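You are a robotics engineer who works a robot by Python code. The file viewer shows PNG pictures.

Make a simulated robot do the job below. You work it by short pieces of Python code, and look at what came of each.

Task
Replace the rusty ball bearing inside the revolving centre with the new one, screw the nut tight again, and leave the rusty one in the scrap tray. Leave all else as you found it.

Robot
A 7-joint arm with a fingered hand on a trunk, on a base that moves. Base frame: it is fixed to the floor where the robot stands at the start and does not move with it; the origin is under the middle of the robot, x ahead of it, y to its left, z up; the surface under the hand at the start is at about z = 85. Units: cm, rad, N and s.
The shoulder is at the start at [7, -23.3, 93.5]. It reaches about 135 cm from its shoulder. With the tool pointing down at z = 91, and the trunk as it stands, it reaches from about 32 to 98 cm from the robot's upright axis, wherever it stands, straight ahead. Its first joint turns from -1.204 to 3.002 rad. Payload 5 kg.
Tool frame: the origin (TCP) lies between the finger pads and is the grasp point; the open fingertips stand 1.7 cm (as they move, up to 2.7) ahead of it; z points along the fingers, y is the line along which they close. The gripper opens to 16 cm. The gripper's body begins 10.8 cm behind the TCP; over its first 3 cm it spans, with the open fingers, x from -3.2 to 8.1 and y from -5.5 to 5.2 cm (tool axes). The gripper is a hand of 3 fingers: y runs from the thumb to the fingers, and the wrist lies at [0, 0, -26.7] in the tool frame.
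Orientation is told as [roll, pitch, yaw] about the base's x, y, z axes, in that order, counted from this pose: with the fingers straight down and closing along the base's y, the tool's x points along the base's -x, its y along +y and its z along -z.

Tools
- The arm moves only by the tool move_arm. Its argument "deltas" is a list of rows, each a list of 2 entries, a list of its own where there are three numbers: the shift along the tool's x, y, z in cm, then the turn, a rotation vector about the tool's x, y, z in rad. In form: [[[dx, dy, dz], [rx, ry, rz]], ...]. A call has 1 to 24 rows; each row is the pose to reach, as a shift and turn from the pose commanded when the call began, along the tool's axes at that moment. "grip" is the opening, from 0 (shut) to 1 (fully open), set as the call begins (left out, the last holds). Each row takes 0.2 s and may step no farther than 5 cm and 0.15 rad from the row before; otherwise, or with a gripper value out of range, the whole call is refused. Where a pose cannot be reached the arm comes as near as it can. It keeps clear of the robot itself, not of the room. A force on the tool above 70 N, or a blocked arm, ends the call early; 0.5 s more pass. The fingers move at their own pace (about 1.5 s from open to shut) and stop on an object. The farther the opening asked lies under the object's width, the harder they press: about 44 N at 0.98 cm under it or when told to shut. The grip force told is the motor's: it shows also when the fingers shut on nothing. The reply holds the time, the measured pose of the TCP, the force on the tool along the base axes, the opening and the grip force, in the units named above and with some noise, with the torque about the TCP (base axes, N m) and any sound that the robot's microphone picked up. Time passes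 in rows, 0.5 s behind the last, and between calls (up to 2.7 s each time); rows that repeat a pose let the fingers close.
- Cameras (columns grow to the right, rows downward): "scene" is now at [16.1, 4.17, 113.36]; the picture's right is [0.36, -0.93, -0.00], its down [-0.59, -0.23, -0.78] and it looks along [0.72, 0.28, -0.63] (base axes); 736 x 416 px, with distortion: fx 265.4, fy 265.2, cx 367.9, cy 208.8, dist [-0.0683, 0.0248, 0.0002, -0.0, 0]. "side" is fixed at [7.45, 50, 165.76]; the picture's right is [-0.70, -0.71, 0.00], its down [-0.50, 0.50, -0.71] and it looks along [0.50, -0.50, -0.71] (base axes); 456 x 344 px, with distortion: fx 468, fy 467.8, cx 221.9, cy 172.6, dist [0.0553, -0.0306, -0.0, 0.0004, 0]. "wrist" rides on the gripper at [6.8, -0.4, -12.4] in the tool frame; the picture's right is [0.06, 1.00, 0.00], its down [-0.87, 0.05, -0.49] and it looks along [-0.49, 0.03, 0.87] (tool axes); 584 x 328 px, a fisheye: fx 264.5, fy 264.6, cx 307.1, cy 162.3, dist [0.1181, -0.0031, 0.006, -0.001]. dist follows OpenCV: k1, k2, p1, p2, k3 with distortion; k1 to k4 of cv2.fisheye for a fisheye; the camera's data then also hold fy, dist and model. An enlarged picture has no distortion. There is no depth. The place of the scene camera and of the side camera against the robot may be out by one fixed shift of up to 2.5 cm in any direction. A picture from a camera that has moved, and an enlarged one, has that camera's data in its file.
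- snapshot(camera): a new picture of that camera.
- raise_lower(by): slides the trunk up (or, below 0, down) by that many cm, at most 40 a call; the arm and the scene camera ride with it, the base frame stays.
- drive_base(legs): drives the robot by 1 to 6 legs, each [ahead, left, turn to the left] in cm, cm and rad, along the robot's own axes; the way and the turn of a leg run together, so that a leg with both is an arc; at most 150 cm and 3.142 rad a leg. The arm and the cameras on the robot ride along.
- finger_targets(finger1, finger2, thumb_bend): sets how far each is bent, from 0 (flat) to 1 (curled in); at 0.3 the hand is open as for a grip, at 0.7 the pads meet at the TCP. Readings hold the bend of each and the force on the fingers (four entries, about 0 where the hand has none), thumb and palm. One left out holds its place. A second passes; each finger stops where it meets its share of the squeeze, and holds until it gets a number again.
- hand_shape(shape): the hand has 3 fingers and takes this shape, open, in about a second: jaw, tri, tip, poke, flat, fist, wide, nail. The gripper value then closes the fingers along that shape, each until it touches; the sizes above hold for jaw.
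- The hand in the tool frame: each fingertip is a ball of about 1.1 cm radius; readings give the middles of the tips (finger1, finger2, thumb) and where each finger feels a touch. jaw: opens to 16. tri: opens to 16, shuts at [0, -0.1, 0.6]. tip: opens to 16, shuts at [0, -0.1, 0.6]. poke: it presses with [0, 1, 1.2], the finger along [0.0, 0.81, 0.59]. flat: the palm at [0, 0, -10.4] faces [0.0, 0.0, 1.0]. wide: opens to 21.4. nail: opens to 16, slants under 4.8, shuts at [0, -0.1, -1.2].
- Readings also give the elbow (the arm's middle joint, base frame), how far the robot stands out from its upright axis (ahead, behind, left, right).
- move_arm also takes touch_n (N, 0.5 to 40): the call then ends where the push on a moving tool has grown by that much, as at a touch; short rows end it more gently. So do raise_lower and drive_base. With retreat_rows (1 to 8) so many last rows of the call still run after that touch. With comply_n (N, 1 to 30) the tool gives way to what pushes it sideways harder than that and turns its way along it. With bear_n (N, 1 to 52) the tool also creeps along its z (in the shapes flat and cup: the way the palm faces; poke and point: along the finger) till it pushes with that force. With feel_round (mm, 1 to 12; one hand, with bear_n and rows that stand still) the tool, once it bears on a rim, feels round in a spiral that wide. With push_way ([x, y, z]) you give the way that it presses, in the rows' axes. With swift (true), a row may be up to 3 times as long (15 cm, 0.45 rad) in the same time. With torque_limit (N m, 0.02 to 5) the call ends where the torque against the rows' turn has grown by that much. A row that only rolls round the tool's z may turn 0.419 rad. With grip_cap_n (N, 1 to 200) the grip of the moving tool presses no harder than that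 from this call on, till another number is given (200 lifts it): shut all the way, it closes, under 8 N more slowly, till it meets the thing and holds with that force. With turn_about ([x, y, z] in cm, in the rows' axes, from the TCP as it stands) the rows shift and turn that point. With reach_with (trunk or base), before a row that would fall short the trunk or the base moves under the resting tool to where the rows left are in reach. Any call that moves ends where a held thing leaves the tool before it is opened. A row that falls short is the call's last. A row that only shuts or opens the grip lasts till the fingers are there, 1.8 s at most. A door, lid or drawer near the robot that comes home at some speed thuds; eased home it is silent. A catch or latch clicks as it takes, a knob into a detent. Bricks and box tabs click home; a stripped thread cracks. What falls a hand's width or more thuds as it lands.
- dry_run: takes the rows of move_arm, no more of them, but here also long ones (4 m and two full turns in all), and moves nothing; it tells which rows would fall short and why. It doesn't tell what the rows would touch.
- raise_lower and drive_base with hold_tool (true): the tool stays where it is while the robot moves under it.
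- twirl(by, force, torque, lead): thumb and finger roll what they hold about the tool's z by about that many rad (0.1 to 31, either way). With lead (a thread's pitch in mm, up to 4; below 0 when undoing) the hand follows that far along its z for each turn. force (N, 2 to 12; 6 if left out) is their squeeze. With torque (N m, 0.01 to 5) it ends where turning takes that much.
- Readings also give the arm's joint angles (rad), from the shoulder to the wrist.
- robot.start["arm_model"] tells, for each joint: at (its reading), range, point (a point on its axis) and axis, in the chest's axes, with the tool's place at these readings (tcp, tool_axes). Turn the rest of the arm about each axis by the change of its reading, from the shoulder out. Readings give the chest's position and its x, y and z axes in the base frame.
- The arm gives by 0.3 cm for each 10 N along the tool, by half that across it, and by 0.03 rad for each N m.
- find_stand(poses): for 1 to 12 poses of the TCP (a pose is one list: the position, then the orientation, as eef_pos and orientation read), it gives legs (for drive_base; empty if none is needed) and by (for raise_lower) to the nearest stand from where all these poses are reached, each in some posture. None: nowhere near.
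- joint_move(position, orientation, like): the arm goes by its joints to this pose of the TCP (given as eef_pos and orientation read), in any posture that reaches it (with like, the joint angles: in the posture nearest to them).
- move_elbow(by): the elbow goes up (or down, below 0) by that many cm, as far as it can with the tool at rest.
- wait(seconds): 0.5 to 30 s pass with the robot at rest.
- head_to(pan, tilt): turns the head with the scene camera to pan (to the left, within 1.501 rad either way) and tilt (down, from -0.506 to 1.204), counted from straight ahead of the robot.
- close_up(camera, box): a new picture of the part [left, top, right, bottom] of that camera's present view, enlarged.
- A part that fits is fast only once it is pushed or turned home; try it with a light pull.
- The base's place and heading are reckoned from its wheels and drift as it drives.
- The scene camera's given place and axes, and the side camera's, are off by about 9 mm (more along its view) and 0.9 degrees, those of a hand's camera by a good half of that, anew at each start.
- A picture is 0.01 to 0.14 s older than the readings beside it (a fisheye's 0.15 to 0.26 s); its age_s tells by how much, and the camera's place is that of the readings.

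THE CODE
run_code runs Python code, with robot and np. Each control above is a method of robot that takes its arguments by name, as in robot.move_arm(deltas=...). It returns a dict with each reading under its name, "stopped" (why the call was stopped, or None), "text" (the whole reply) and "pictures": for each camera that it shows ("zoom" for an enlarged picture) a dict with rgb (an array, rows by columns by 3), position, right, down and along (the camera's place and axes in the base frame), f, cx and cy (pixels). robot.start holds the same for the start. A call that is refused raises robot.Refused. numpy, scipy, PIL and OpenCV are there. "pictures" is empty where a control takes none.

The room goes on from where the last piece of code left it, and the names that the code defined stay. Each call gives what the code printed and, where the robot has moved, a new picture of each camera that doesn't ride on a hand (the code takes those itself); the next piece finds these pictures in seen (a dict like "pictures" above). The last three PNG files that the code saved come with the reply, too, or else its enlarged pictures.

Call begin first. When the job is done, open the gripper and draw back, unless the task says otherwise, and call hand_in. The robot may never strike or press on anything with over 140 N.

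Request:
begin()

```text
The code runs in /workdir/runs/start0.
time: 0.0
eef_pos: [51.45, 30.91, 110.24]
orientation: [-0.001, 0.001, -0.001]
wrist_force: [-0.1, 0.6, -1.1]
moment: [0.04, -0.01, -0.02]
width: 16.0
grasp_force: 0.1
shape: jaw
bend: [0.3, 0.3, 0.3]
finger forces: [0.0, 0.0, 0.1, 0.0, 0.0, 0.0]
fingertips: [[1.49, 9.02, 0.65], [-1.55, 9.05, 0.62], [-0.01, -9.2, 0.45]]
joint angles: [2.616, -0.162, -1.723, 1.384, -1.461, 1.072, 1.525]
elbow: [35.26, -10.47, 140.71]
trunk travel left (down, up): [-32.5, 61.5]
robot x, y, heading: [0.07, -0.2, 0.001]
stands out: [56.7, 28.0, 41.1, 31.3]
chest position: [0.26, 0.01, 93.46]
chest axes: [[1.0, 0.0, -0.0031], [0.0, 1.0, 0.0002], [0.0031, -0.0002, 1.0]]
head pan, tilt: [0.372, 0.675]
at 0 s; pictures: scene, side
```

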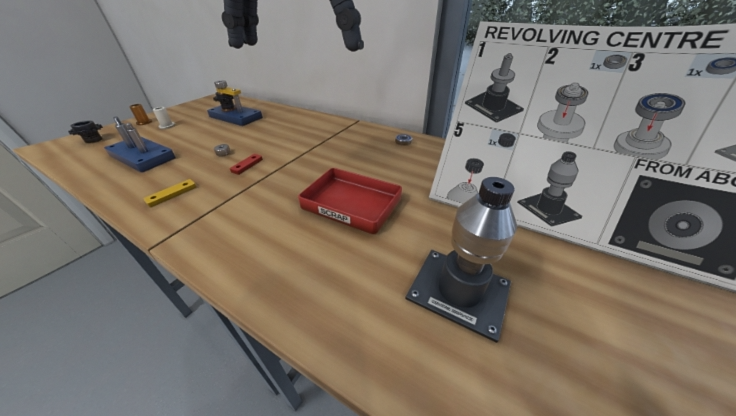

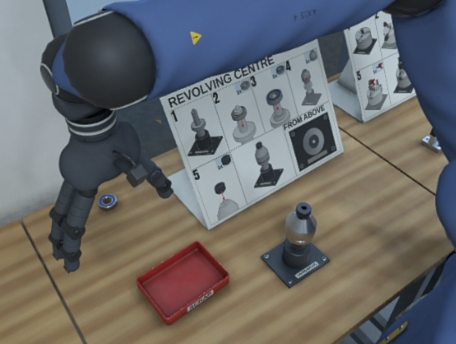

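```python
from PIL import Image
def save(p,name):
    Image.fromarray(p['rgb']).save(name)
r=robot.close_up(camera='side',box=[160,40,350,230]); save(r['pictures']['zoom'],'a.png'); print(r['text'])
r=robot.close_up(camera='scene',box=[420,20,736,220]); save(r['pictures']['zoom'],'b.png')
r=robot.close_up(camera='scene',box=[390,160,550,350]); save(r['pictures']['zoom'],'c.png')
print(robot.start.keys()); print(robot.start['arm_model'])
```

```text
1.83 times; it has an f, cx and cy of its own
dict_keys(['stopped', 'text', 'time', 'eef_pos', 'orientation', 'wrist_force', 'moment', 'width', 'grasp_force', 'shape', 'bend', 'finger forces', 'fingertips', 'joint angles', 'elbow', 'trunk travel left (down, up)', 'robot x, y, heading', 'stands out', 'chest position', 'chest axes', 'head pan, tilt', 'pictures', 'arm_model'])
{'at': [2.61677, -0.16284, -1.72281, 1.38422, -1.46049, 1.07163, 1.52559], 'range': [[-1.15192, 2.96706], [-0.40143, 2.56563], [-2.56563, 2.56563], [0.03491, 2.51327], [-1.46608, 1.46608], [-2.00713, 2.00713], [-3.00197, 3.00197]], 'point': [[6.71, -14.5, 0.08], [6.71, -23.3, 0.08], [14.99, -20.56, 14.49], [34.52, -10.5, 47.31], [42.32, 31.35, 48.41], [50.6, 30.97, 43.94], [50.63, 30.97, 38.44]], 'axis': [[0.0, -1.0, 0.0002], [0.867, -0.0001, -0.4984], [0.4918, 0.1624, 0.8555], [-0.8692, 0.1496, 0.4713], [0.4737, -0.0213, 0.8804], [0.0452, 0.999, -0.0001], [0.0052, -0.0004, -1.0]], 'slides': [False, False, False, False, False, False, False], 'tcp': [50.74, 30.96, 17.27], 'tool_axes': [[-1.0, 0.0, -0.0052], [0.0, 1.0, -0.0004], [0.0052, -0.0004, -1.0]]}
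at 0 s; pictures: a.png, b.png, c.png
```

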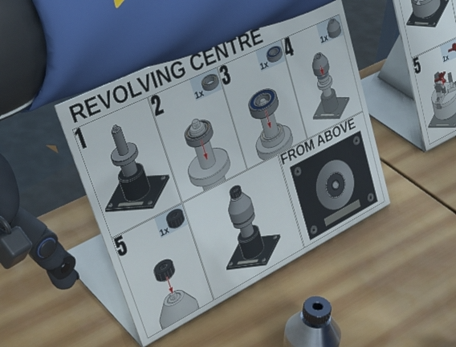

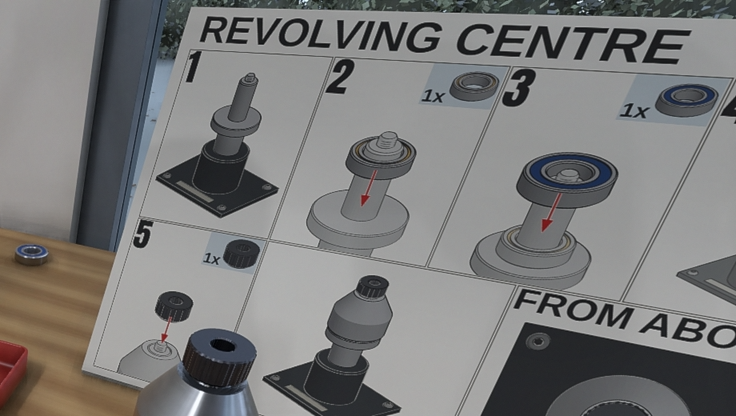

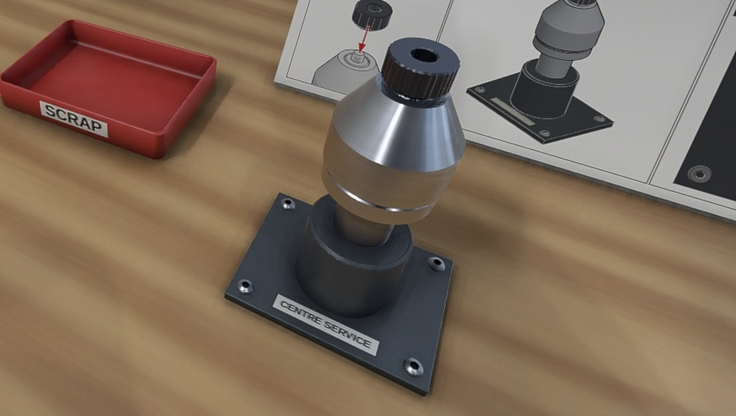

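```python
start_pics=robot.start['pictures']
r=robot.head_to(pan=-0.1,tilt=0.45); print(r['text'])
r=robot.snapshot(camera='scene'); p=r['pictures']['scene']; save(p,'a.png'); print({k:v for k,v in p.items() if k!='rgb'})
r=robot.snapshot(camera='wrist'); p=r['pictures']['wrist']; save(p,'b.png'); print({k:v for k,v in p.items() if k!='rgb'})
```

```text
time: 1.3
eef_pos: [51.43, 30.94, 110.25]
orientation: [-0.001, 0.001, -0.001]
wrist_force: [-0.2, -0.3, -0.2]
moment: [-0.02, -0.04, 0.01]
width: 16.0
grasp_force: 0.0
shape: jaw
bend: [0.3, 0.3, 0.3]
finger forces: [0.1, 0.0, 0.0, 0.1, 0.1, 0.0]
fingertips: [[1.49, 9.02, 0.65], [-1.55, 9.05, 0.62], [-0.01, -9.2, 0.45]]
joint angles: [2.616, -0.164, -1.723, 1.382, -1.461, 1.073, 1.525]
elbow: [35.26, -10.47, 140.71]
trunk travel left (down, up): [-32.5, 61.5]
robot x, y, heading: [0.07, -0.2, 0.001]
stands out: [56.8, 28.0, 41.2, 31.3]
chest position: [0.26, 0.01, 93.46]
chest axes: [[1.0, 0.0, -0.0031], [0.0, 1.0, 0.0003], [0.0031, -0.0003, 1.0]]
head pan, tilt: [-0.098, 0.45]
{'position': array([ 17.9 ,  -1.26, 116.08]), 'right': array([-0.098 , -0.9952,  0.    ]), 'down': array([-0.4365,  0.0429, -0.8987]), 'along': array([ 0.8944, -0.0881, -0.4386]), 'f': 265.4, 'cx': 367.9, 'cy': 208.8, 'fy': 265.2, 'dist': array([-0.0683,  0.0248,  0.0002, -0.    ,  0.    ]), 'model': 'radial', 'age_s': 0.04}
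{'position': array([ 44.61,  30.61, 122.79]), 'right': array([-6.150e-02,  9.982e-01,  3.000e-04]), 'down': array([0.8706, 0.0535, 0.489 ]), 'along': array([ 0.4881,  0.0303, -0.8723]), 'f': 264.5, 'cx': 307.1, 'cy': 162.3, 'fy': 264.6, 'dist': array([ 0.1181, -0.0031,  0.006 , -0.001 ]), 'model': 'fisheye', 'age_s': 0.219}
at 1 s; pictures: scene, side, a.png, b.png
```

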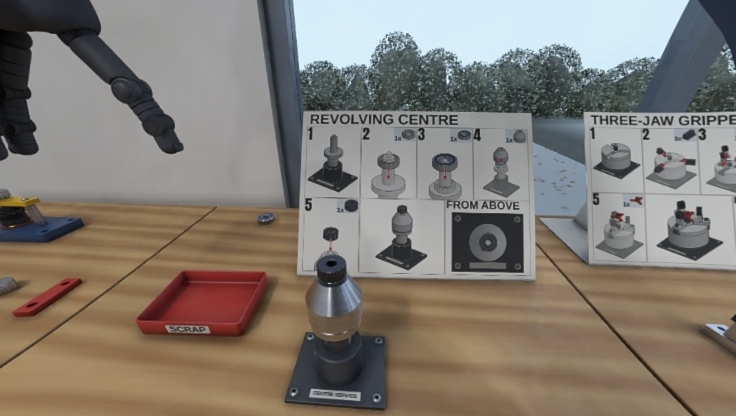

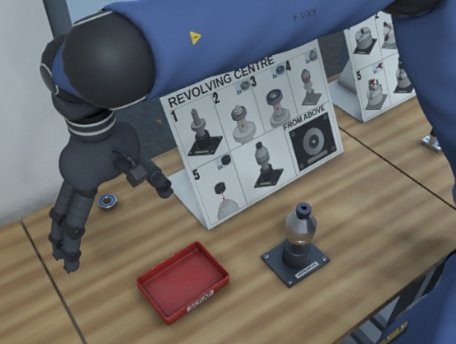

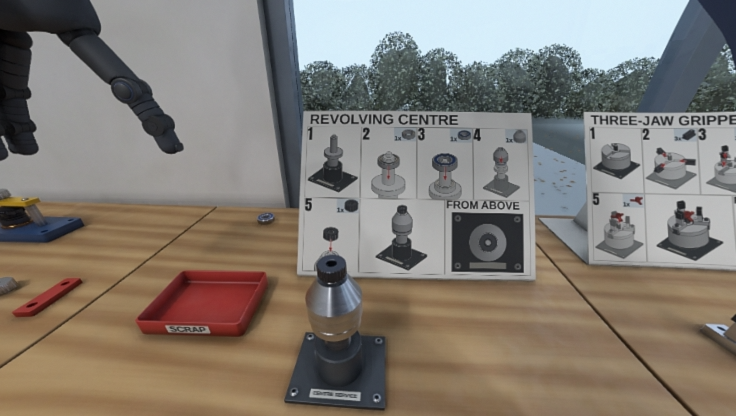

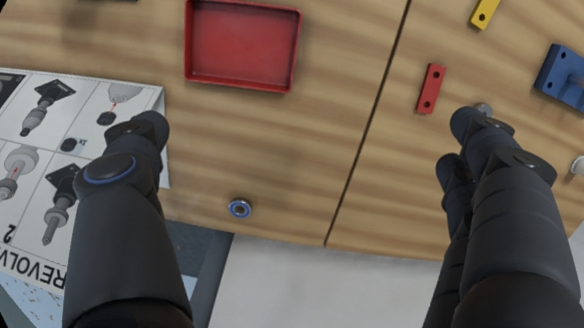

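```python
r=robot.close_up(camera='scene',box=[300,120,420,204]); save(r['pictures']['zoom'],'a.png')
r=robot.close_up(camera='scene',box=[412,120,535,204]); save(r['pictures']['zoom'],'b.png')
r=robot.close_up(camera='scene',box=[295,195,440,280]); save(r['pictures']['zoom'],'c.png')
```

```text
at 1 s; pictures: a.png, b.png, c.png
```

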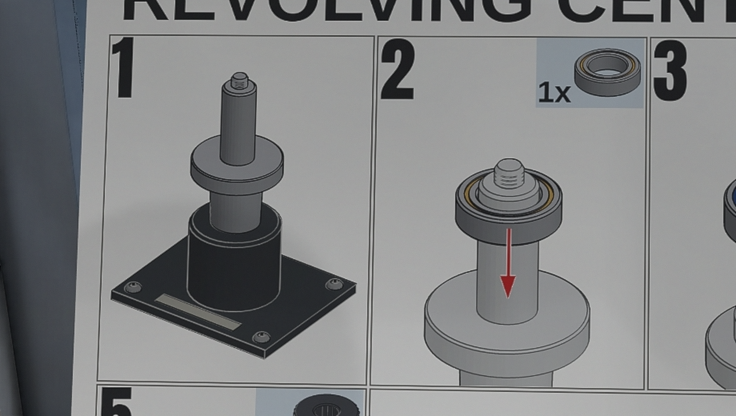

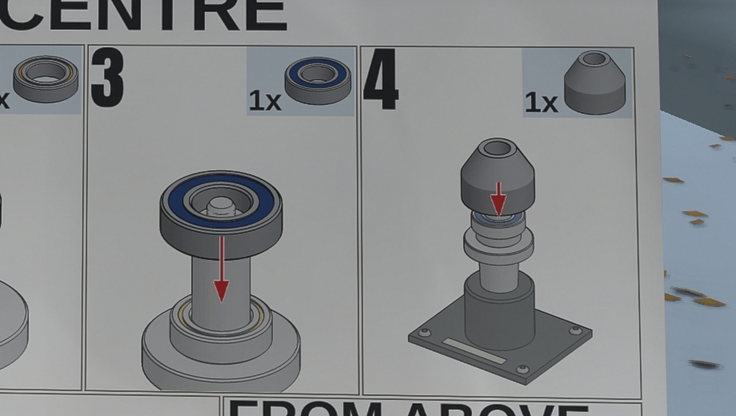

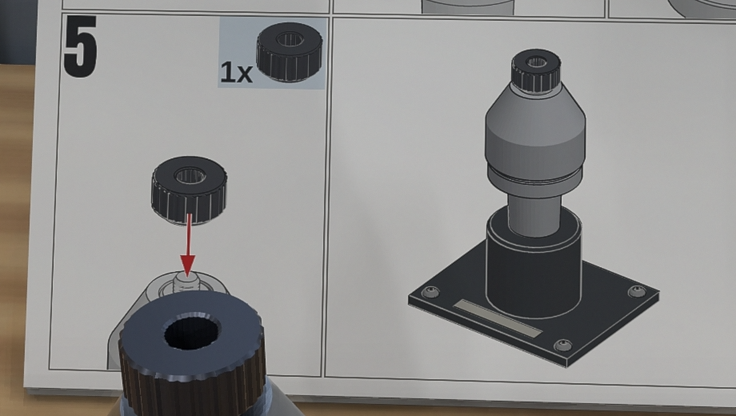

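```python
Z={}
r=robot.close_up(camera='scene',box=[265,245,405,415]); Z['c1']=r['pictures']['zoom']; save(Z['c1'],'a.png')
r=robot.close_up(camera='wrist',box=[200,185,290,235]); Z['b1']=r['pictures']['zoom']; save(Z['b1'],'b.png')
r=robot.close_up(camera='side',box=[245,195,345,295]); Z['c2']=r['pictures']['zoom']; save(Z['c2'],'c.png')
for k in Z: print({a:v for a,v in Z[k].items() if a!='rgb'}, Z[k]['rgb'].shape)
```

```text
{'position': array([ 17.9 ,  -1.26, 116.08]), 'right': array([-0.098 , -0.9952,  0.    ]), 'down': array([-0.4365,  0.0429, -0.8987]), 'along': array([ 0.8944, -0.0881, -0.4386]), 'f': 619.0, 'cx': 448.0, 'cy': -84.8, 'age_s': 0.04} (416, 736, 3)
{'position': array([ 44.61,  30.61, 122.79]), 'right': array([-6.150e-02,  9.982e-01,  3.000e-04]), 'down': array([0.8706, 0.0535, 0.489 ]), 'along': array([ 0.4881,  0.0303, -0.8723]), 'f': 1611.8, 'cx': 688.2, 'cy': -11.0, 'age_s': 0.219} (584, 584, 3)
{'position': array([  7.45,  50.  , 165.76]), 'right': array([-0.7017, -0.7125,  0.    ]), 'down': array([-0.5039,  0.4962, -0.707 ]), 'along': array([ 0.5037, -0.4961, -0.7072]), 'f': 1628.8, 'cx': -25.5, 'cy': -77.7, 'age_s': 0.033} (347, 456, 3)
at 1 s; pictures: a.png, b.png, c.png
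```

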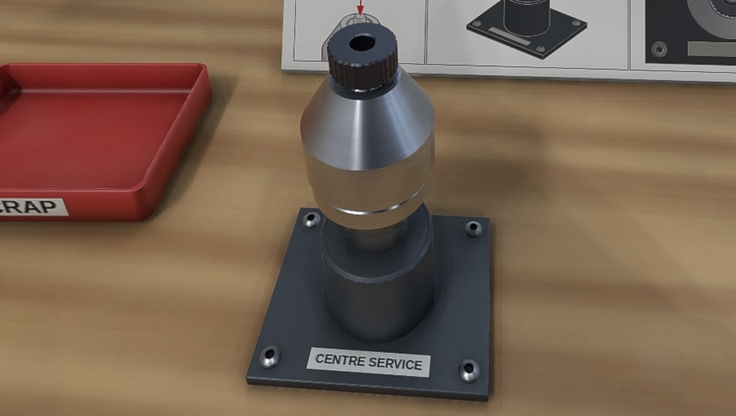

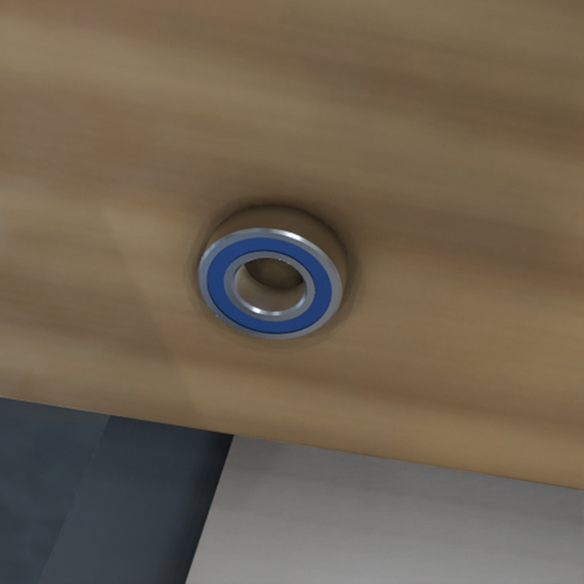

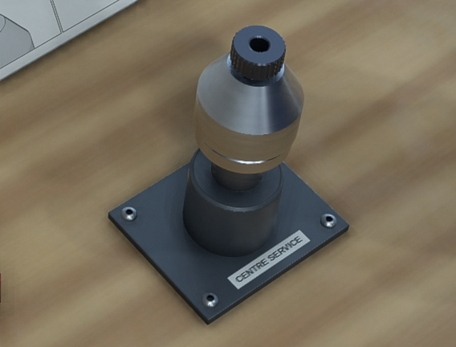

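```python
import cv2
from scipy.spatial.transform import Rotation as Rot
def ray(p,u,v):
    if 'dist' in p:
        K=np.array([[p['f'],0,p['cx']],[0,p['fy'],p['cy']],[0,0,1]])
        pt=np.array([[[u,v]]],float)
        if p['model']=='fisheye': x,y=cv2.fisheye.undistortPoints(pt,K,np.array(p['dist'],float))[0,0]
        else: x,y=cv2.undistortPoints(pt,K,np.array(p['dist'],float))[0,0]
    else:
        x=(u-p['cx'])/p['f']; y=(v-p['cy'])/p['f']
    d=x*p['right']+y*p['down']+p['along']
    return np.array(p['position'],float), d/np.linalg.norm(d)
def proj(p,X):
    X=np.atleast_2d(np.array(X,float))-p['position']
    c=np.stack([X@p['right'],X@p['down'],X@p['along']],1)
    if 'dist' in p:
        K=np.array([[p['f'],0,p['cx']],[0,p['fy'],p['cy']],[0,0,1]])
        if p['model']=='fisheye': return cv2.fisheye.projectPoints(c[None],np.zeros(3),np.zeros(3),K,np.array(p['dist'],float))[0][0]
        return cv2.projectPoints(c,np.zeros(3),np.zeros(3),K,np.array(p['dist'],float))[0][:,0]
    return np.stack([p['f']*c[:,0]/c[:,2]+p['cx'],p['f']*c[:,1]/c[:,2]+p['cy']],1)
def onz(p,u,v,z):
    o,d=ray(p,u,v); return o+d*(z-o[2])/d[2]
def tri(rays):
    A=np.zeros((3,3));b=np.zeros(3)
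    for o,d in rays:
        M=np.eye(3)-np.outer(d,d);A+=M;b+=M@o
    X=np.linalg.solve(A,b)
    return X,[float(np.linalg.norm(np.cross(X-o,d))) for o,d in rays]
np.set_printoptions(precision=3,suppress=True,linewidth=150)
print('nut top',tri([ray(Z['c1'],362,42),ray(Z['c2'],259,44)]))
for a,b in [((269,355),(210,299)),((469,371),(329,220)),((311,218),(129,213))]:
    print(tri([ray(Z['c1'],*a),ray(Z['c2'],*b)]))
print('bearing',onz(Z['b1'],270,284,86), onz(start_pics['side'],107,201,86), onz(start_pics['scene'],404,138,86))
print(onz(Z['b1'],199,278,86),onz(Z['b1'],342,290,86))
s=seen['scene']
for q in [(136,323),(243,324),(266,272),(181,271),(298,277),(535,280),(303,111),(531,113)]: print(q,onz(s,*q,87),onz(s,*q,85))
```

```text
nut top (array([ 36.79 ,   0.273, 101.392]), [0.3004422228329578, 0.3004422228329583])
(array([34.287,  5.287, 85.985]), [0.6589214177904915, 0.6589214177905032])
(array([32.577, -3.487, 86.481]), [0.6014647508344774, 0.6014647508344886])
(array([41.232,  4.15 , 86.049]), [0.5873855068518947, 0.587385506851896])
bearing [75.785 20.323 86.   ] [76.04 18.98 86.  ] [76.954 18.376 86.   ]
[75.687 18.276 86.   ] [75.882 22.409 86.   ]
(136, 323) [45.057 27.737 87.   ] [46.925 29.732 85.   ]
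(243, 324) [43.809 12.996 87.   ] [45.591 13.976 85.   ]
(266, 272) [54.59  12.466 87.   ] [57.113 13.41  85.   ]
(181, 271) [56.017 27.367 87.   ] [58.638 29.335 85.   ]
(298, 277) [52.844  6.856 87.   ] [55.247  7.414 85.   ]
(535, 280) [ 47.989 -31.781  87.   ] [ 50.058 -33.88   85.   ]
(303, 111) [323.85   39.016  87.   ] [344.892  41.786  85.   ]
(531, 113) [ 296.393 -206.85    87.   ] [ 315.547 -220.99    85.   ]
at 1 s; pictures: none, as the robot has not moved
```

```python
R0=np.diag([-1.,1,-1])
def RR(rpy): return Rot.from_euler('xyz',rpy).as_matrix()@R0
def rpy_of(R): return Rot.from_matrix(R@R0.T).as_euler('xyz')
last=robot.wait(seconds=0.5)
def st(r=None):
    r=r or last
    return np.array(r['eef_pos'],float),RR(r['orientation'])
def brief(r):
    print('t',r['time'],'pos',r['eef_pos'],'ori',r['orientation'],'F',r['wrist_force'],'M',r['moment'],'w',r['width'],'gf',r['grasp_force'],'stop',r['stopped'])
def rows_to(P,R,P0=None,Rs=None,step=3.0,rstep=0.1):
    if P0 is None: P0,Rs=st()
    d=Rs.T@(np.array(P,float)-P0); rv=Rot.from_matrix(Rs.T@R).as_rotvec()
    n=int(max(1,np.ceil(np.linalg.norm(d)/step),np.ceil(np.linalg.norm(rv)/rstep)))
    return [[(d*k/n).tolist(),(rv*k/n).tolist()] for k in range(1,n+1)]
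for P,y in [([37,0,120],0),([37,0,101],0),([37,0,94],0),([37,0,101],1.57),([37,0,101],-1.57),([37,0,101],0.8),([37,0,101],-0.8),([76,20,86],0)]:
    rows=rows_to(P,RR([0,0,y]),step=10,rstep=0.4)
    print(P,y,robot.dry_run(deltas=rows)['text'])
print(robot.find_stand(poses=[[37,0,120,0,0,0],[37,0,94,0,0,0],[76,20,86,0,0,0],[50,20,88,0,0,0]])['text'])
```

```text
[37, 0, 120] 0 would fall short: row 4 (row 4: joint 1, 5 at its end (1 is at the shoulder); short by 0.6 cm and 0.0 rad; the last pose is in reach with the trunk moved by 5.0 cm; with reach_with the robot looks for a place from which the rows are in reach)
fingertips at the last pose, as now bent (base frame): [[35.4, 9.0, 119.5], [38.4, 9.0, 119.5], [36.9, -9.2, 119.6]]
[37, 0, 101] 0 every row is in reach
fingertips at the last pose, as now bent (base frame): [[35.4, 9.0, 100.5], [38.4, 9.0, 100.5], [36.9, -9.2, 100.6]]
[37, 0, 94] 0 every row is in reach
fingertips at the last pose, as now bent (base frame): [[35.4, 9.0, 93.5], [38.4, 9.0, 93.5], [37.0, -9.2, 93.6]]
[37, 0, 101] 1.57 every row is in reach
fingertips at the last pose, as now bent (base frame): [[27.9, -1.5, 100.4], [27.9, 1.5, 100.4], [46.1, 0.0, 100.7]]
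[37, 0, 101] -1.57 would fall short: row 3, 4 (row 3: joint 5, 7 at its end (1 is at the shoulder); short by 1.4 cm and 0.07 rad; another posture of the arm reaches the last pose; with reach_with the robot looks for a place from which the rows are in reach)
fingertips at the last pose, as now bent (base frame): [[45.9, 1.5, 100.5], [45.9, -1.5, 100.5], [27.7, 0.0, 100.6]]
[37, 0, 101] 0.8 every row is in reach
fingertips at the last pose, as now bent (base frame): [[29.4, 5.2, 100.5], [31.5, 7.3, 100.5], [43.5, -6.4, 100.7]]
[37, 0, 101] -0.8 every row is in reach
fingertips at the last pose, as now bent (base frame): [[42.3, 7.3, 100.5], [44.4, 5.2, 100.5], [30.3, -6.4, 100.6]]
[76, 20, 86] 0 every row is in reach
fingertips at the last pose, as now bent (base frame): [[74.4, 29.0, 85.5], [77.4, 29.0, 85.5], [75.9, 10.8, 85.7]]
legs: []
by: 10.0
at 2 s; pictures: scene, side
```

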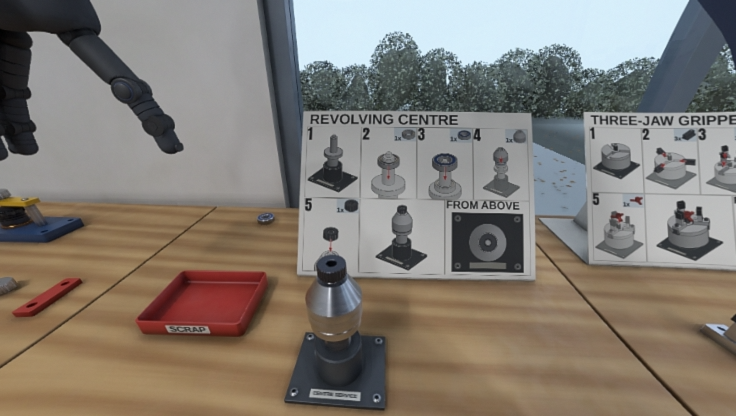

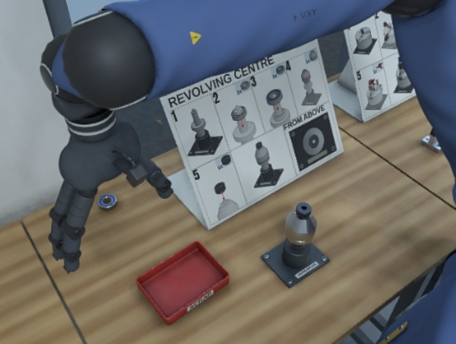

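```python
am=robot.start['arm_model']
q0=np.array(am['at']);rng=np.array(am['range']);pts=np.array(am['point']);axs=np.array(am['axis']);axs/=np.linalg.norm(axs,axis=1)[:,None]
def fk(q):
    R=np.eye(3);t=np.zeros(3);J=[]
    for i in range(7):
        J.append(R@pts[i]+t)
        Ri=Rot.from_rotvec(axs[i]*(q[i]-q0[i])).as_matrix()
        t=t+R@(pts[i]-Ri@pts[i]);R=R@Ri
    return R@np.array(am['tcp'])+t,R@np.array(am['tool_axes']).T,np.array(J)
from scipy.optimize import least_squares
def ik(P,R,chest,qi):
    mid=rng.mean(1);half=(rng[:,1]-rng[:,0])/2
    def f(q):
        p,r,_=fk(q)
        return np.r_[(p+chest-P)*3,Rot.from_matrix(r@R.T).as_rotvec()*100,((q-mid)/half)**4]
    s=least_squares(f,np.clip(qi,rng[:,0]+1e-3,rng[:,1]-1e-3),bounds=(rng[:,0],rng[:,1]))
    return s.x,np.linalg.norm(s.fun[:6]),fk(s.x)[2][3]+chest
for h in [0,10,20,30,40]:
  for P in [[37,0,115],[37,0,100],[37,15,86],[76,20,86]]:
    q,e,el=ik(np.array(P),RR([0,0,0]),np.array([0.26,0,93.46+h]),q0)
    print(h,P,q,round(e,2),el, np.minimum(q-rng[:,0],rng[:,1]-q).min().round(2))
```

```text
0 [37, 0, 115] [ 2.911  0.417 -1.781  2.028 -1.282  1.25   1.672] 0.03 [ 19.64  -42.634 144.859] 0.06
0 [37, 0, 100] [ 2.617  0.473 -1.593  2.297 -1.153  0.983  2.038] 0.01 [ 32.818 -45.53  138.325] 0.22
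0 [37, 15, 86] [ 2.398  0.131 -1.598  2.258 -1.033  0.662  2.304] 0.01 [ 44.957 -26.867 134.918] 0.26
0 [76, 20, 86] [ 2.3   -0.075 -2.094  1.413 -1.113  0.809  1.481] 0.01 [ 49.704 -15.837 129.4  ] 0.33
10 [37, 0, 115] [ 2.702  0.47  -1.626  2.216 -1.192  1.072  1.941] 0.01 [ 29.044 -45.368 150.376] 0.27
10 [37, 0, 100] [ 2.477  0.446 -1.602  2.432 -1.083  0.785  2.178] 0.02 [ 39.192 -44.103 144.733] 0.08
10 [37, 15, 86] [ 2.274  0.057 -1.684  2.321 -1.009  0.456  2.357] 0.01 [ 50.044 -22.729 139.764] 0.19
10 [76, 20, 86] [ 2.16  -0.053 -2.063  1.47  -1.104  0.64   1.527] 0.01 [ 54.333 -16.976 133.282] 0.35
20 [37, 0, 115] [ 2.542  0.465 -1.585  2.369 -1.117  0.888  2.116] 0.01 [ 36.17  -45.093 156.439] 0.14
20 [37, 0, 100] [ 2.552  0.33  -1.905  2.513 -0.799  0.558  2.246] 1.41 [ 38.029 -38.113 158.08 ] 0.0
20 [37, 15, 86] [ 2.124 -0.023 -1.789  2.34  -1.019  0.245  2.37 ] 0.01 [ 54.996 -18.308 142.46 ] 0.17
20 [76, 20, 86] [ 2.014 -0.046 -2.051  1.486 -1.105  0.485  1.539] 0.01 [ 58.193 -17.35  136.092] 0.36
30 [37, 0, 115] [ 2.42   0.416 -1.642  2.485 -1.05   0.674  2.225] 0.03 [ 41.967 -42.562 163.189] 0.03
30 [37, 0, 100] [ 2.672  0.016 -2.304  2.513 -0.367  0.332  2.238] 6.15 [ 34.5   -21.369 172.593] 0.0
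30 [37, 15, 86] [ 1.936 -0.083 -1.897  2.312 -1.065  0.043  2.345] 0.01 [ 59.334 -15.055 142.456] 0.2
30 [76, 20, 86] [ 1.859 -0.047 -2.045  1.462 -1.114  0.34   1.518] 0.01 [ 61.05  -17.319 137.94 ] 0.35
40 [37, 0, 115] [ 2.704  0.139 -2.202  2.513 -0.47   0.449  2.24 ] 4.49 [ 32.556 -28.046 183.447] 0.0
40 [37, 0, 100] [ 2.438 -0.088 -2.361  2.513 -0.418  0.071  2.239] 5.03 [ 44.906 -15.728 174.423] 0.0
40 [37, 15, 86] [ 1.731 -0.109 -2.001  2.239 -1.116 -0.139  2.28 ] 0.01 [ 61.944 -13.802 140.984] 0.27
40 [76, 20, 86] [ 1.696 -0.051 -2.036  1.397 -1.125  0.206  1.464] 0.01 [ 62.637 -17.062 139.02 ] 0.34
at 2 s; pictures: none, as the robot has not moved
```

```python
last=robot.raise_lower(by=10); brief(last)
last=robot.drive_base(legs=[[-8,0,0]]); print(last['text'])
last=robot.head_to(pan=0.0,tilt=0.7)
```

```text
t 3.6 pos [51.45, 30.9, 120.37] ori [-0.001, 0.001, -0.001] F [-0.4, -1.0, 0.3] M [0.02, -0.02, -0.01] w 16.0 gf 0.0 stop None
time: 5.3
eef_pos: [43.87, 30.89, 120.35]
orientation: [-0.001, 0.001, -0.001]
wrist_force: [-0.2, -0.2, 1.4]
moment: [-0.02, -0.03, 0.0]
width: 16.0
grasp_force: 0.2
shape: jaw
bend: [0.3, 0.3, 0.3]
finger forces: [0.0, 0.1, 0.0, 0.0, 0.0, 0.0]
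fingertips: [[1.5, 9.01, 0.6], [-1.57, 8.97, 0.6], [-0.01, -9.2, 0.45]]
joint angles: [2.616, -0.162, -1.724, 1.384, -1.461, 1.073, 1.524]
elbow: [27.07, -10.37, 150.36]
trunk travel left (down, up): [-42.5, 51.5]
robot x, y, heading: [-8.18, 0.28, -0.003]
stands out: [56.9, 28.0, 41.1, 31.3]
chest position: [-7.4, 0.06, 103.4]
chest axes: [[1.0, 0.0002, -0.0033], [-0.0002, 1.0, 0.0003], [0.0033, -0.0003, 1.0]]
head pan, tilt: [-0.098, 0.45]
at 6 s; pictures: scene, side
```

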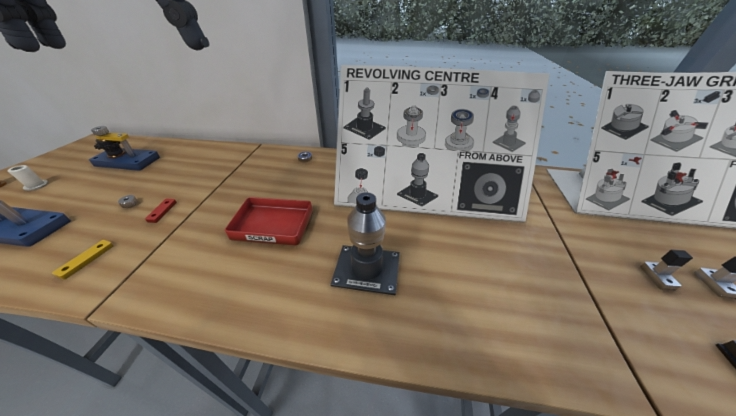

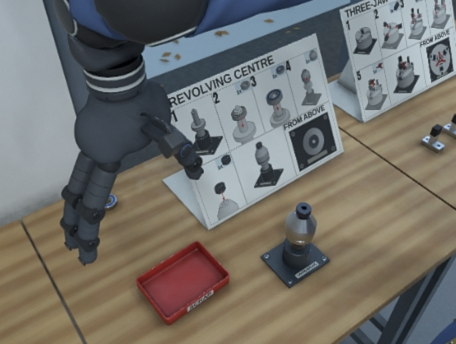

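```python
def mv(rows,**kw):
    global last
    last=robot.move_arm(deltas=rows,**kw); return last
def goto(P,R=None,step=3.0,rstep=0.1,fix=1,quiet=False,**kw):
    if R is None: R=st()[1]
    rows=rows_to(P,R,step=step,rstep=rstep)
    while len(rows)>24:
        r=mv(rows[:24],**kw)
        if r['stopped']: brief(r); return r
        rows=rows_to(P,R,step=step,rstep=rstep)
    r=mv(rows,**kw)
    for i in range(fix):
        if r['stopped']: break
        p,Rn=st()
        if np.linalg.norm(p-P)<0.06 and Rot.from_matrix(Rn.T@R).magnitude()<0.004: break
        r=mv(rows_to(P,R,step=step,rstep=rstep),**kw)
    if not quiet: brief(r)
    return r
def snap(cam='wrist'):
    return robot.snapshot(camera=cam)['pictures'][cam]
def zoom(cam,box):
    return robot.close_up(camera=cam,box=[int(round(b)) for b in box])['pictures']['zoom']
goto([37,2,114],RR([0,0,0]),fix=0)
print(last['text'])
p=snap(); save(p,'a.png')
```

```text
t 9.8 pos [36.62, 1.93, 114.02] ori [0.0, 0.001, -0.001] F [-0.5, 0.6, 0.2] M [0.03, -0.01, 0.04] w 16.01 gf 0.0 stop None
time: 9.8
eef_pos: [36.62, 1.93, 114.02]
orientation: [0.0, 0.001, -0.001]
wrist_force: [-0.5, 0.6, 0.2]
moment: [0.03, -0.01, 0.04]
width: 16.01
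grasp_force: 0.0
shape: jaw
bend: [0.3, 0.3, 0.3]
finger forces: [0.0, 0.1, 0.0, 0.0, 0.0, 0.1]
fingertips: [[1.5, 9.01, 0.6], [-1.57, 8.97, 0.6], [-0.01, -9.2, 0.45]]
joint angles: [2.655, 0.401, -1.714, 2.105, -1.241, 0.997, 1.805]
elbow: [24.62, -41.54, 150.15]
joints allow a turn about the tool's z of: [1.222, -4.887]
trunk travel left (down, up): [-42.5, 51.5]
robot x, y, heading: [-8.15, 0.28, -0.003]
stands out: [50.3, 28.0, 28.0, 50.0]
chest position: [-7.42, -0.33, 103.5]
chest axes: [[1.0, 0.0002, -0.0028], [-0.0002, 1.0, 0.0025], [0.0028, -0.0025, 1.0]]
head pan, tilt: [0.0, 0.698]
at 10 s; pictures: scene, side, a.png
```

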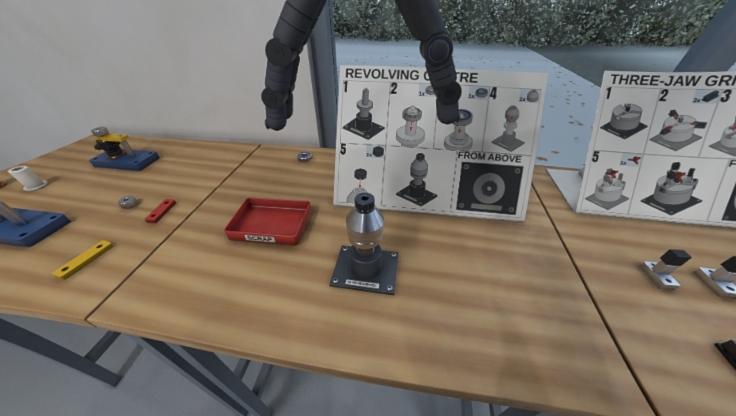

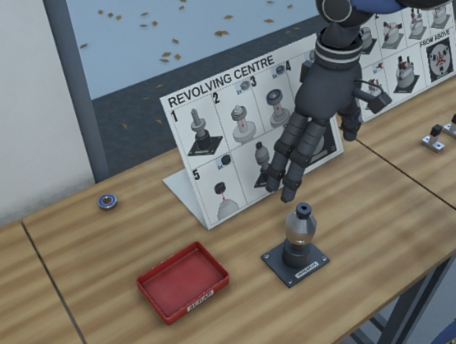

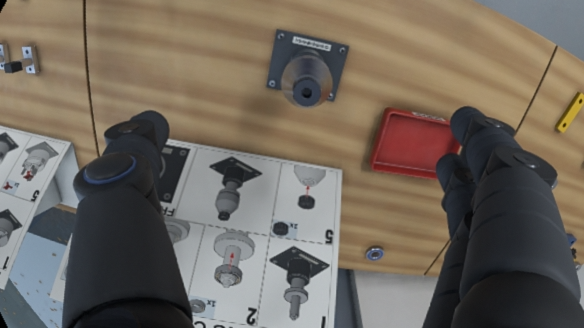

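```python
def zoom_at(X,half=45,cam='wrist'):
    p=snap(cam); u,v=proj(p,X)[0]; H,W=p['rgb'].shape[:2]
    u=np.clip(u,half,W-half); v=np.clip(v,half,H-half)
    return p,zoom(cam,[u-half,v-half,u+half,v+half])
def view(X,half=50):
    global last
    last=robot.wait(seconds=0.5)
    p,z=zoom_at(X,half)
    P,R=st()
    return dict(P=P,R=R,p=p,z=z)
def montage(ims,name,cols=3,size=None):
    ims=[i['rgb'] if isinstance(i,dict) else i for i in ims]
    h=max(i.shape[0] for i in ims);w=max(i.shape[1] for i in ims)
    rows=(len(ims)+cols-1)//cols
    M=np.zeros((rows*h,cols*w,3),np.uint8)
    for k,i in enumerate(ims): M[(k//cols)*h:(k//cols)*h+i.shape[0],(k%cols)*w:(k%cols)*w+i.shape[1]]=i
    Image.fromarray(M).save(name)
V=[]
for P,y in [([37,0.5,110],0),([37,0.5,110],-0.8),([37,0.5,110],0.8),([37,0.5,110],1.6),([37,0.5,110],2.4),([37,0.5,110],3.1)]:
    goto(P,RR([0,0,y]),rstep=0.14)
    V.append(view([37,0.5,94],55))
montage([v['z'] for v in V],'a.png')
```

```text
t 11.7 pos [37.05, 0.55, 109.95] ori [0.0, 0.001, -0.001] F [0.1, -0.1, 0.0] M [-0.02, -0.01, 0.02] w 16.01 gf 0.1 stop None
t 15.0 pos [37.08, 0.54, 109.98] ori [-0.002, -0.001, -0.803] F [-0.7, -0.2, -0.6] M [0.0, 0.02, -0.01] w 16.01 gf 0.1 stop None
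t 18.9 pos [36.89, 0.55, 109.95] ori [-0.002, -0.005, 0.795] F [0.1, -0.6, 0.6] M [0.0, 0.04, 0.02] w 16.01 gf 0.0 stop None
t 21.9 pos [36.98, 0.51, 110.08] ori [0.003, 0.003, 1.594] F [0.5, -0.5, 0.3] M [-0.03, -0.01, 0.0] w 16.01 gf 0.1 stop None
t 24.5 pos [36.94, 0.54, 109.81] ori [-0.001, -0.001, 2.401] F [-0.2, -1.1, 0.6] M [0.01, -0.01, -0.02] w 16.01 gf 0.0 stop None
t 26.8 pos [36.9, 0.58, 110.05] ori [0.001, 0.0, 3.097] F [0.4, -0.1, 0.1] M [0.03, -0.02, -0.02] w 16.01 gf 0.0 stop None
at 27 s; pictures: scene, side, a.png
```

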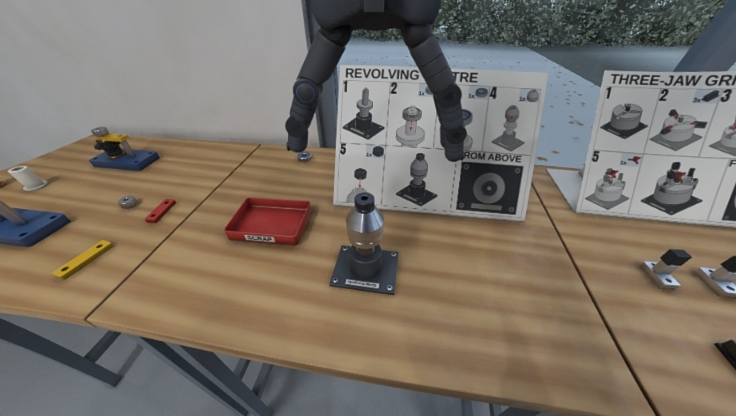

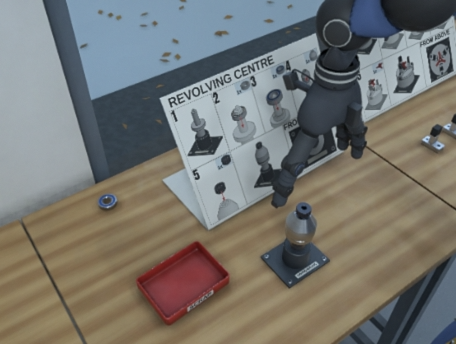

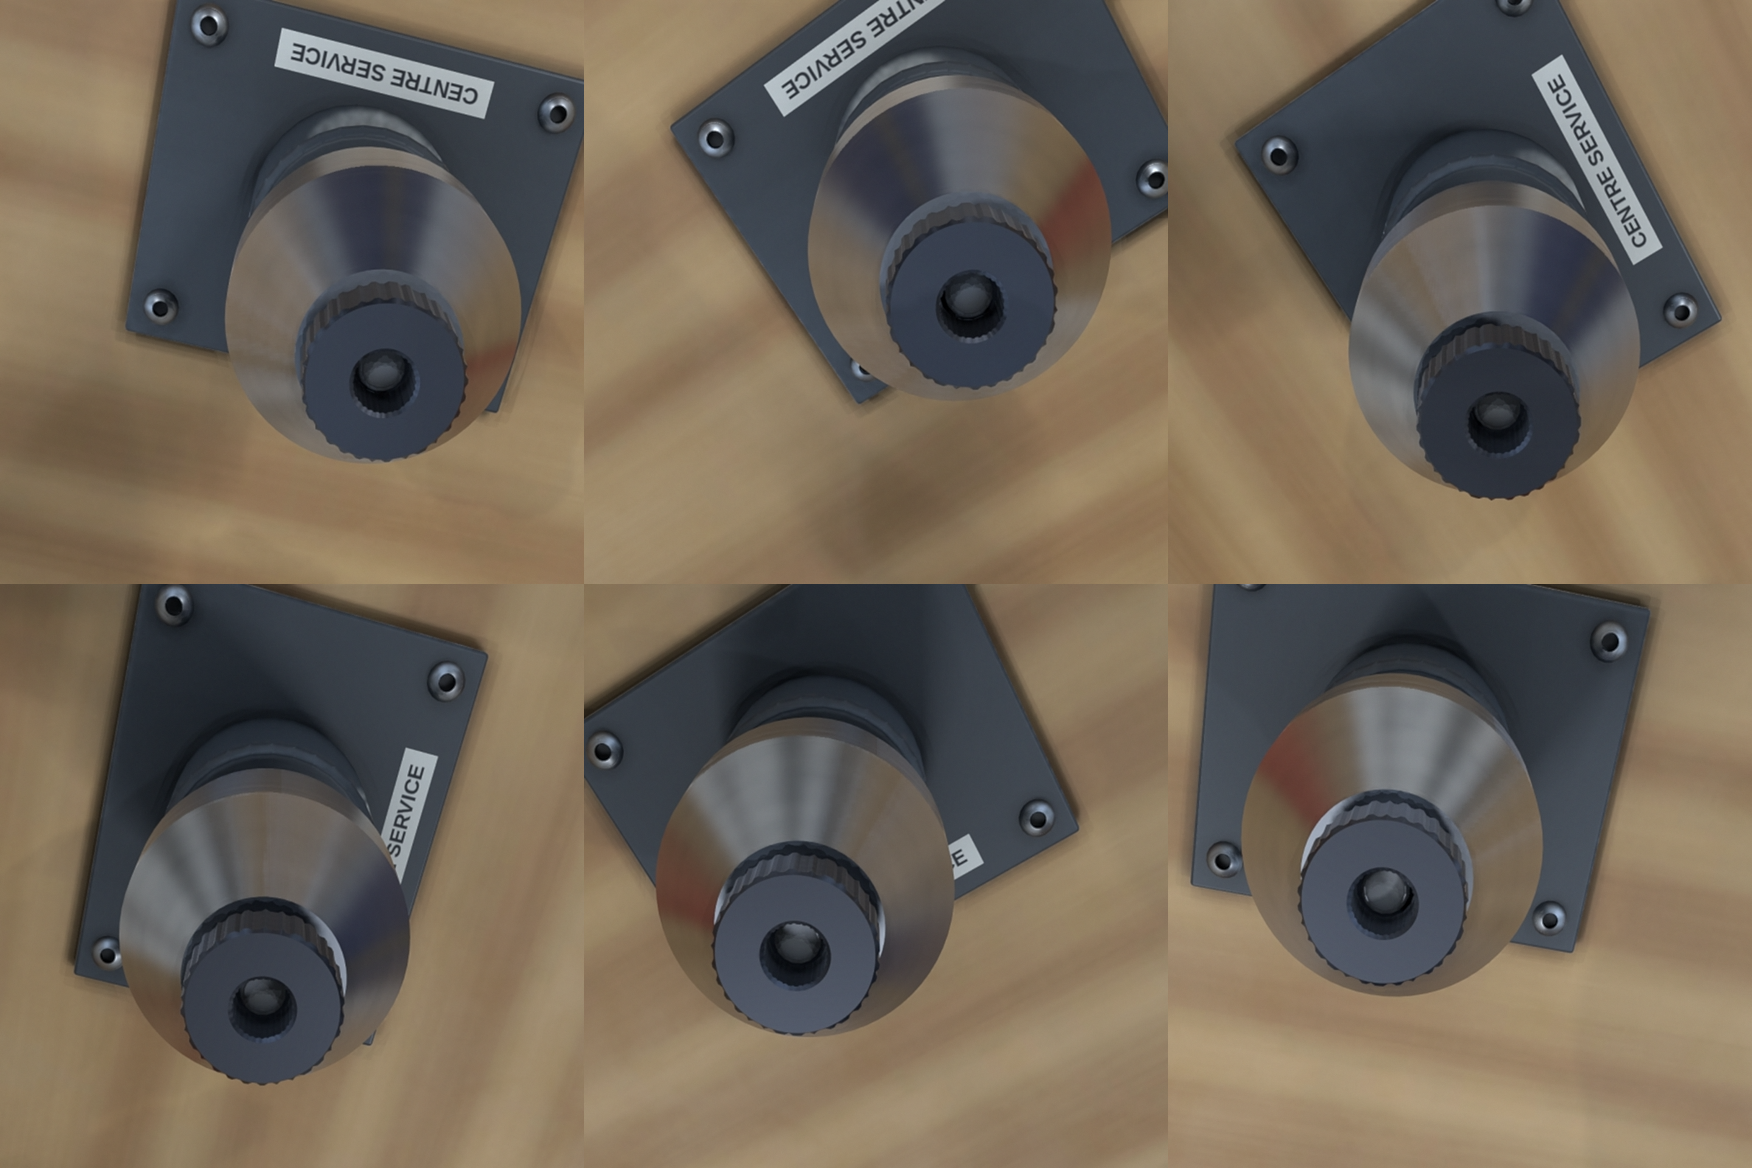

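```python
for P,o in [([37,0.5,112],[0,0,1.5]),([37,7,111],[0,0,0]),([37,-6,111],[0,0,0]),([29,0.5,108],[0,0,0]),([37,0.5,110],[0.3,0,0]),([37,0.5,110],[-0.3,0,0]),([37,0.5,108],[0,-0.3,0])]:
    goto(P,RR(o),rstep=0.14)
    if o[2]==0: V.append(view([37,0.5,93],62))
montage([v['z'] for v in V[6:]],'a.png')
```

```text
t 30.7 pos [37.02, 0.5, 111.84] ori [0.001, -0.001, 1.497] F [-0.2, 0.8, 0.0] M [0.02, -0.02, 0.02] w 16.01 gf 0.0 stop None
t 34.0 pos [36.94, 6.93, 111.08] ori [0.004, 0.001, -0.004] F [-0.2, -0.6, -0.8] M [-0.04, 0.0, 0.01] w 16.01 gf 0.1 stop None
t 36.7 pos [37.2, -6.04, 110.89] ori [-0.007, -0.005, -0.003] F [0.4, 0.7, -0.3] M [-0.01, 0.0, 0.01] w 16.01 gf 0.0 stop None
t 38.9 pos [29.05, 0.35, 107.89] ori [0.001, 0.011, -0.002] F [0.4, 0.5, 0.2] M [-0.01, 0.05, -0.01] w 16.01 gf 0.1 stop None
t 41.0 pos [37.06, 0.42, 109.94] ori [0.302, -0.006, 0.001] F [0.5, 0.0, -0.3] M [0.0, -0.03, -0.02] w 16.01 gf 0.1 stop None
t 44.2 pos [37.13, 0.46, 110.33] ori [-0.305, 0.0, 0.005] F [0.0, 0.8, -0.6] M [0.0, 0.0, -0.02] w 16.01 gf 0.0 stop None
t 47.8 pos [37.15, 0.68, 107.9] ori [-0.001, -0.3, 0.002] F [0.5, 0.2, -0.5] M [-0.03, 0.0, -0.03] w 16.01 gf 0.0 stop None
at 48 s; pictures: scene, side, a.png
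```

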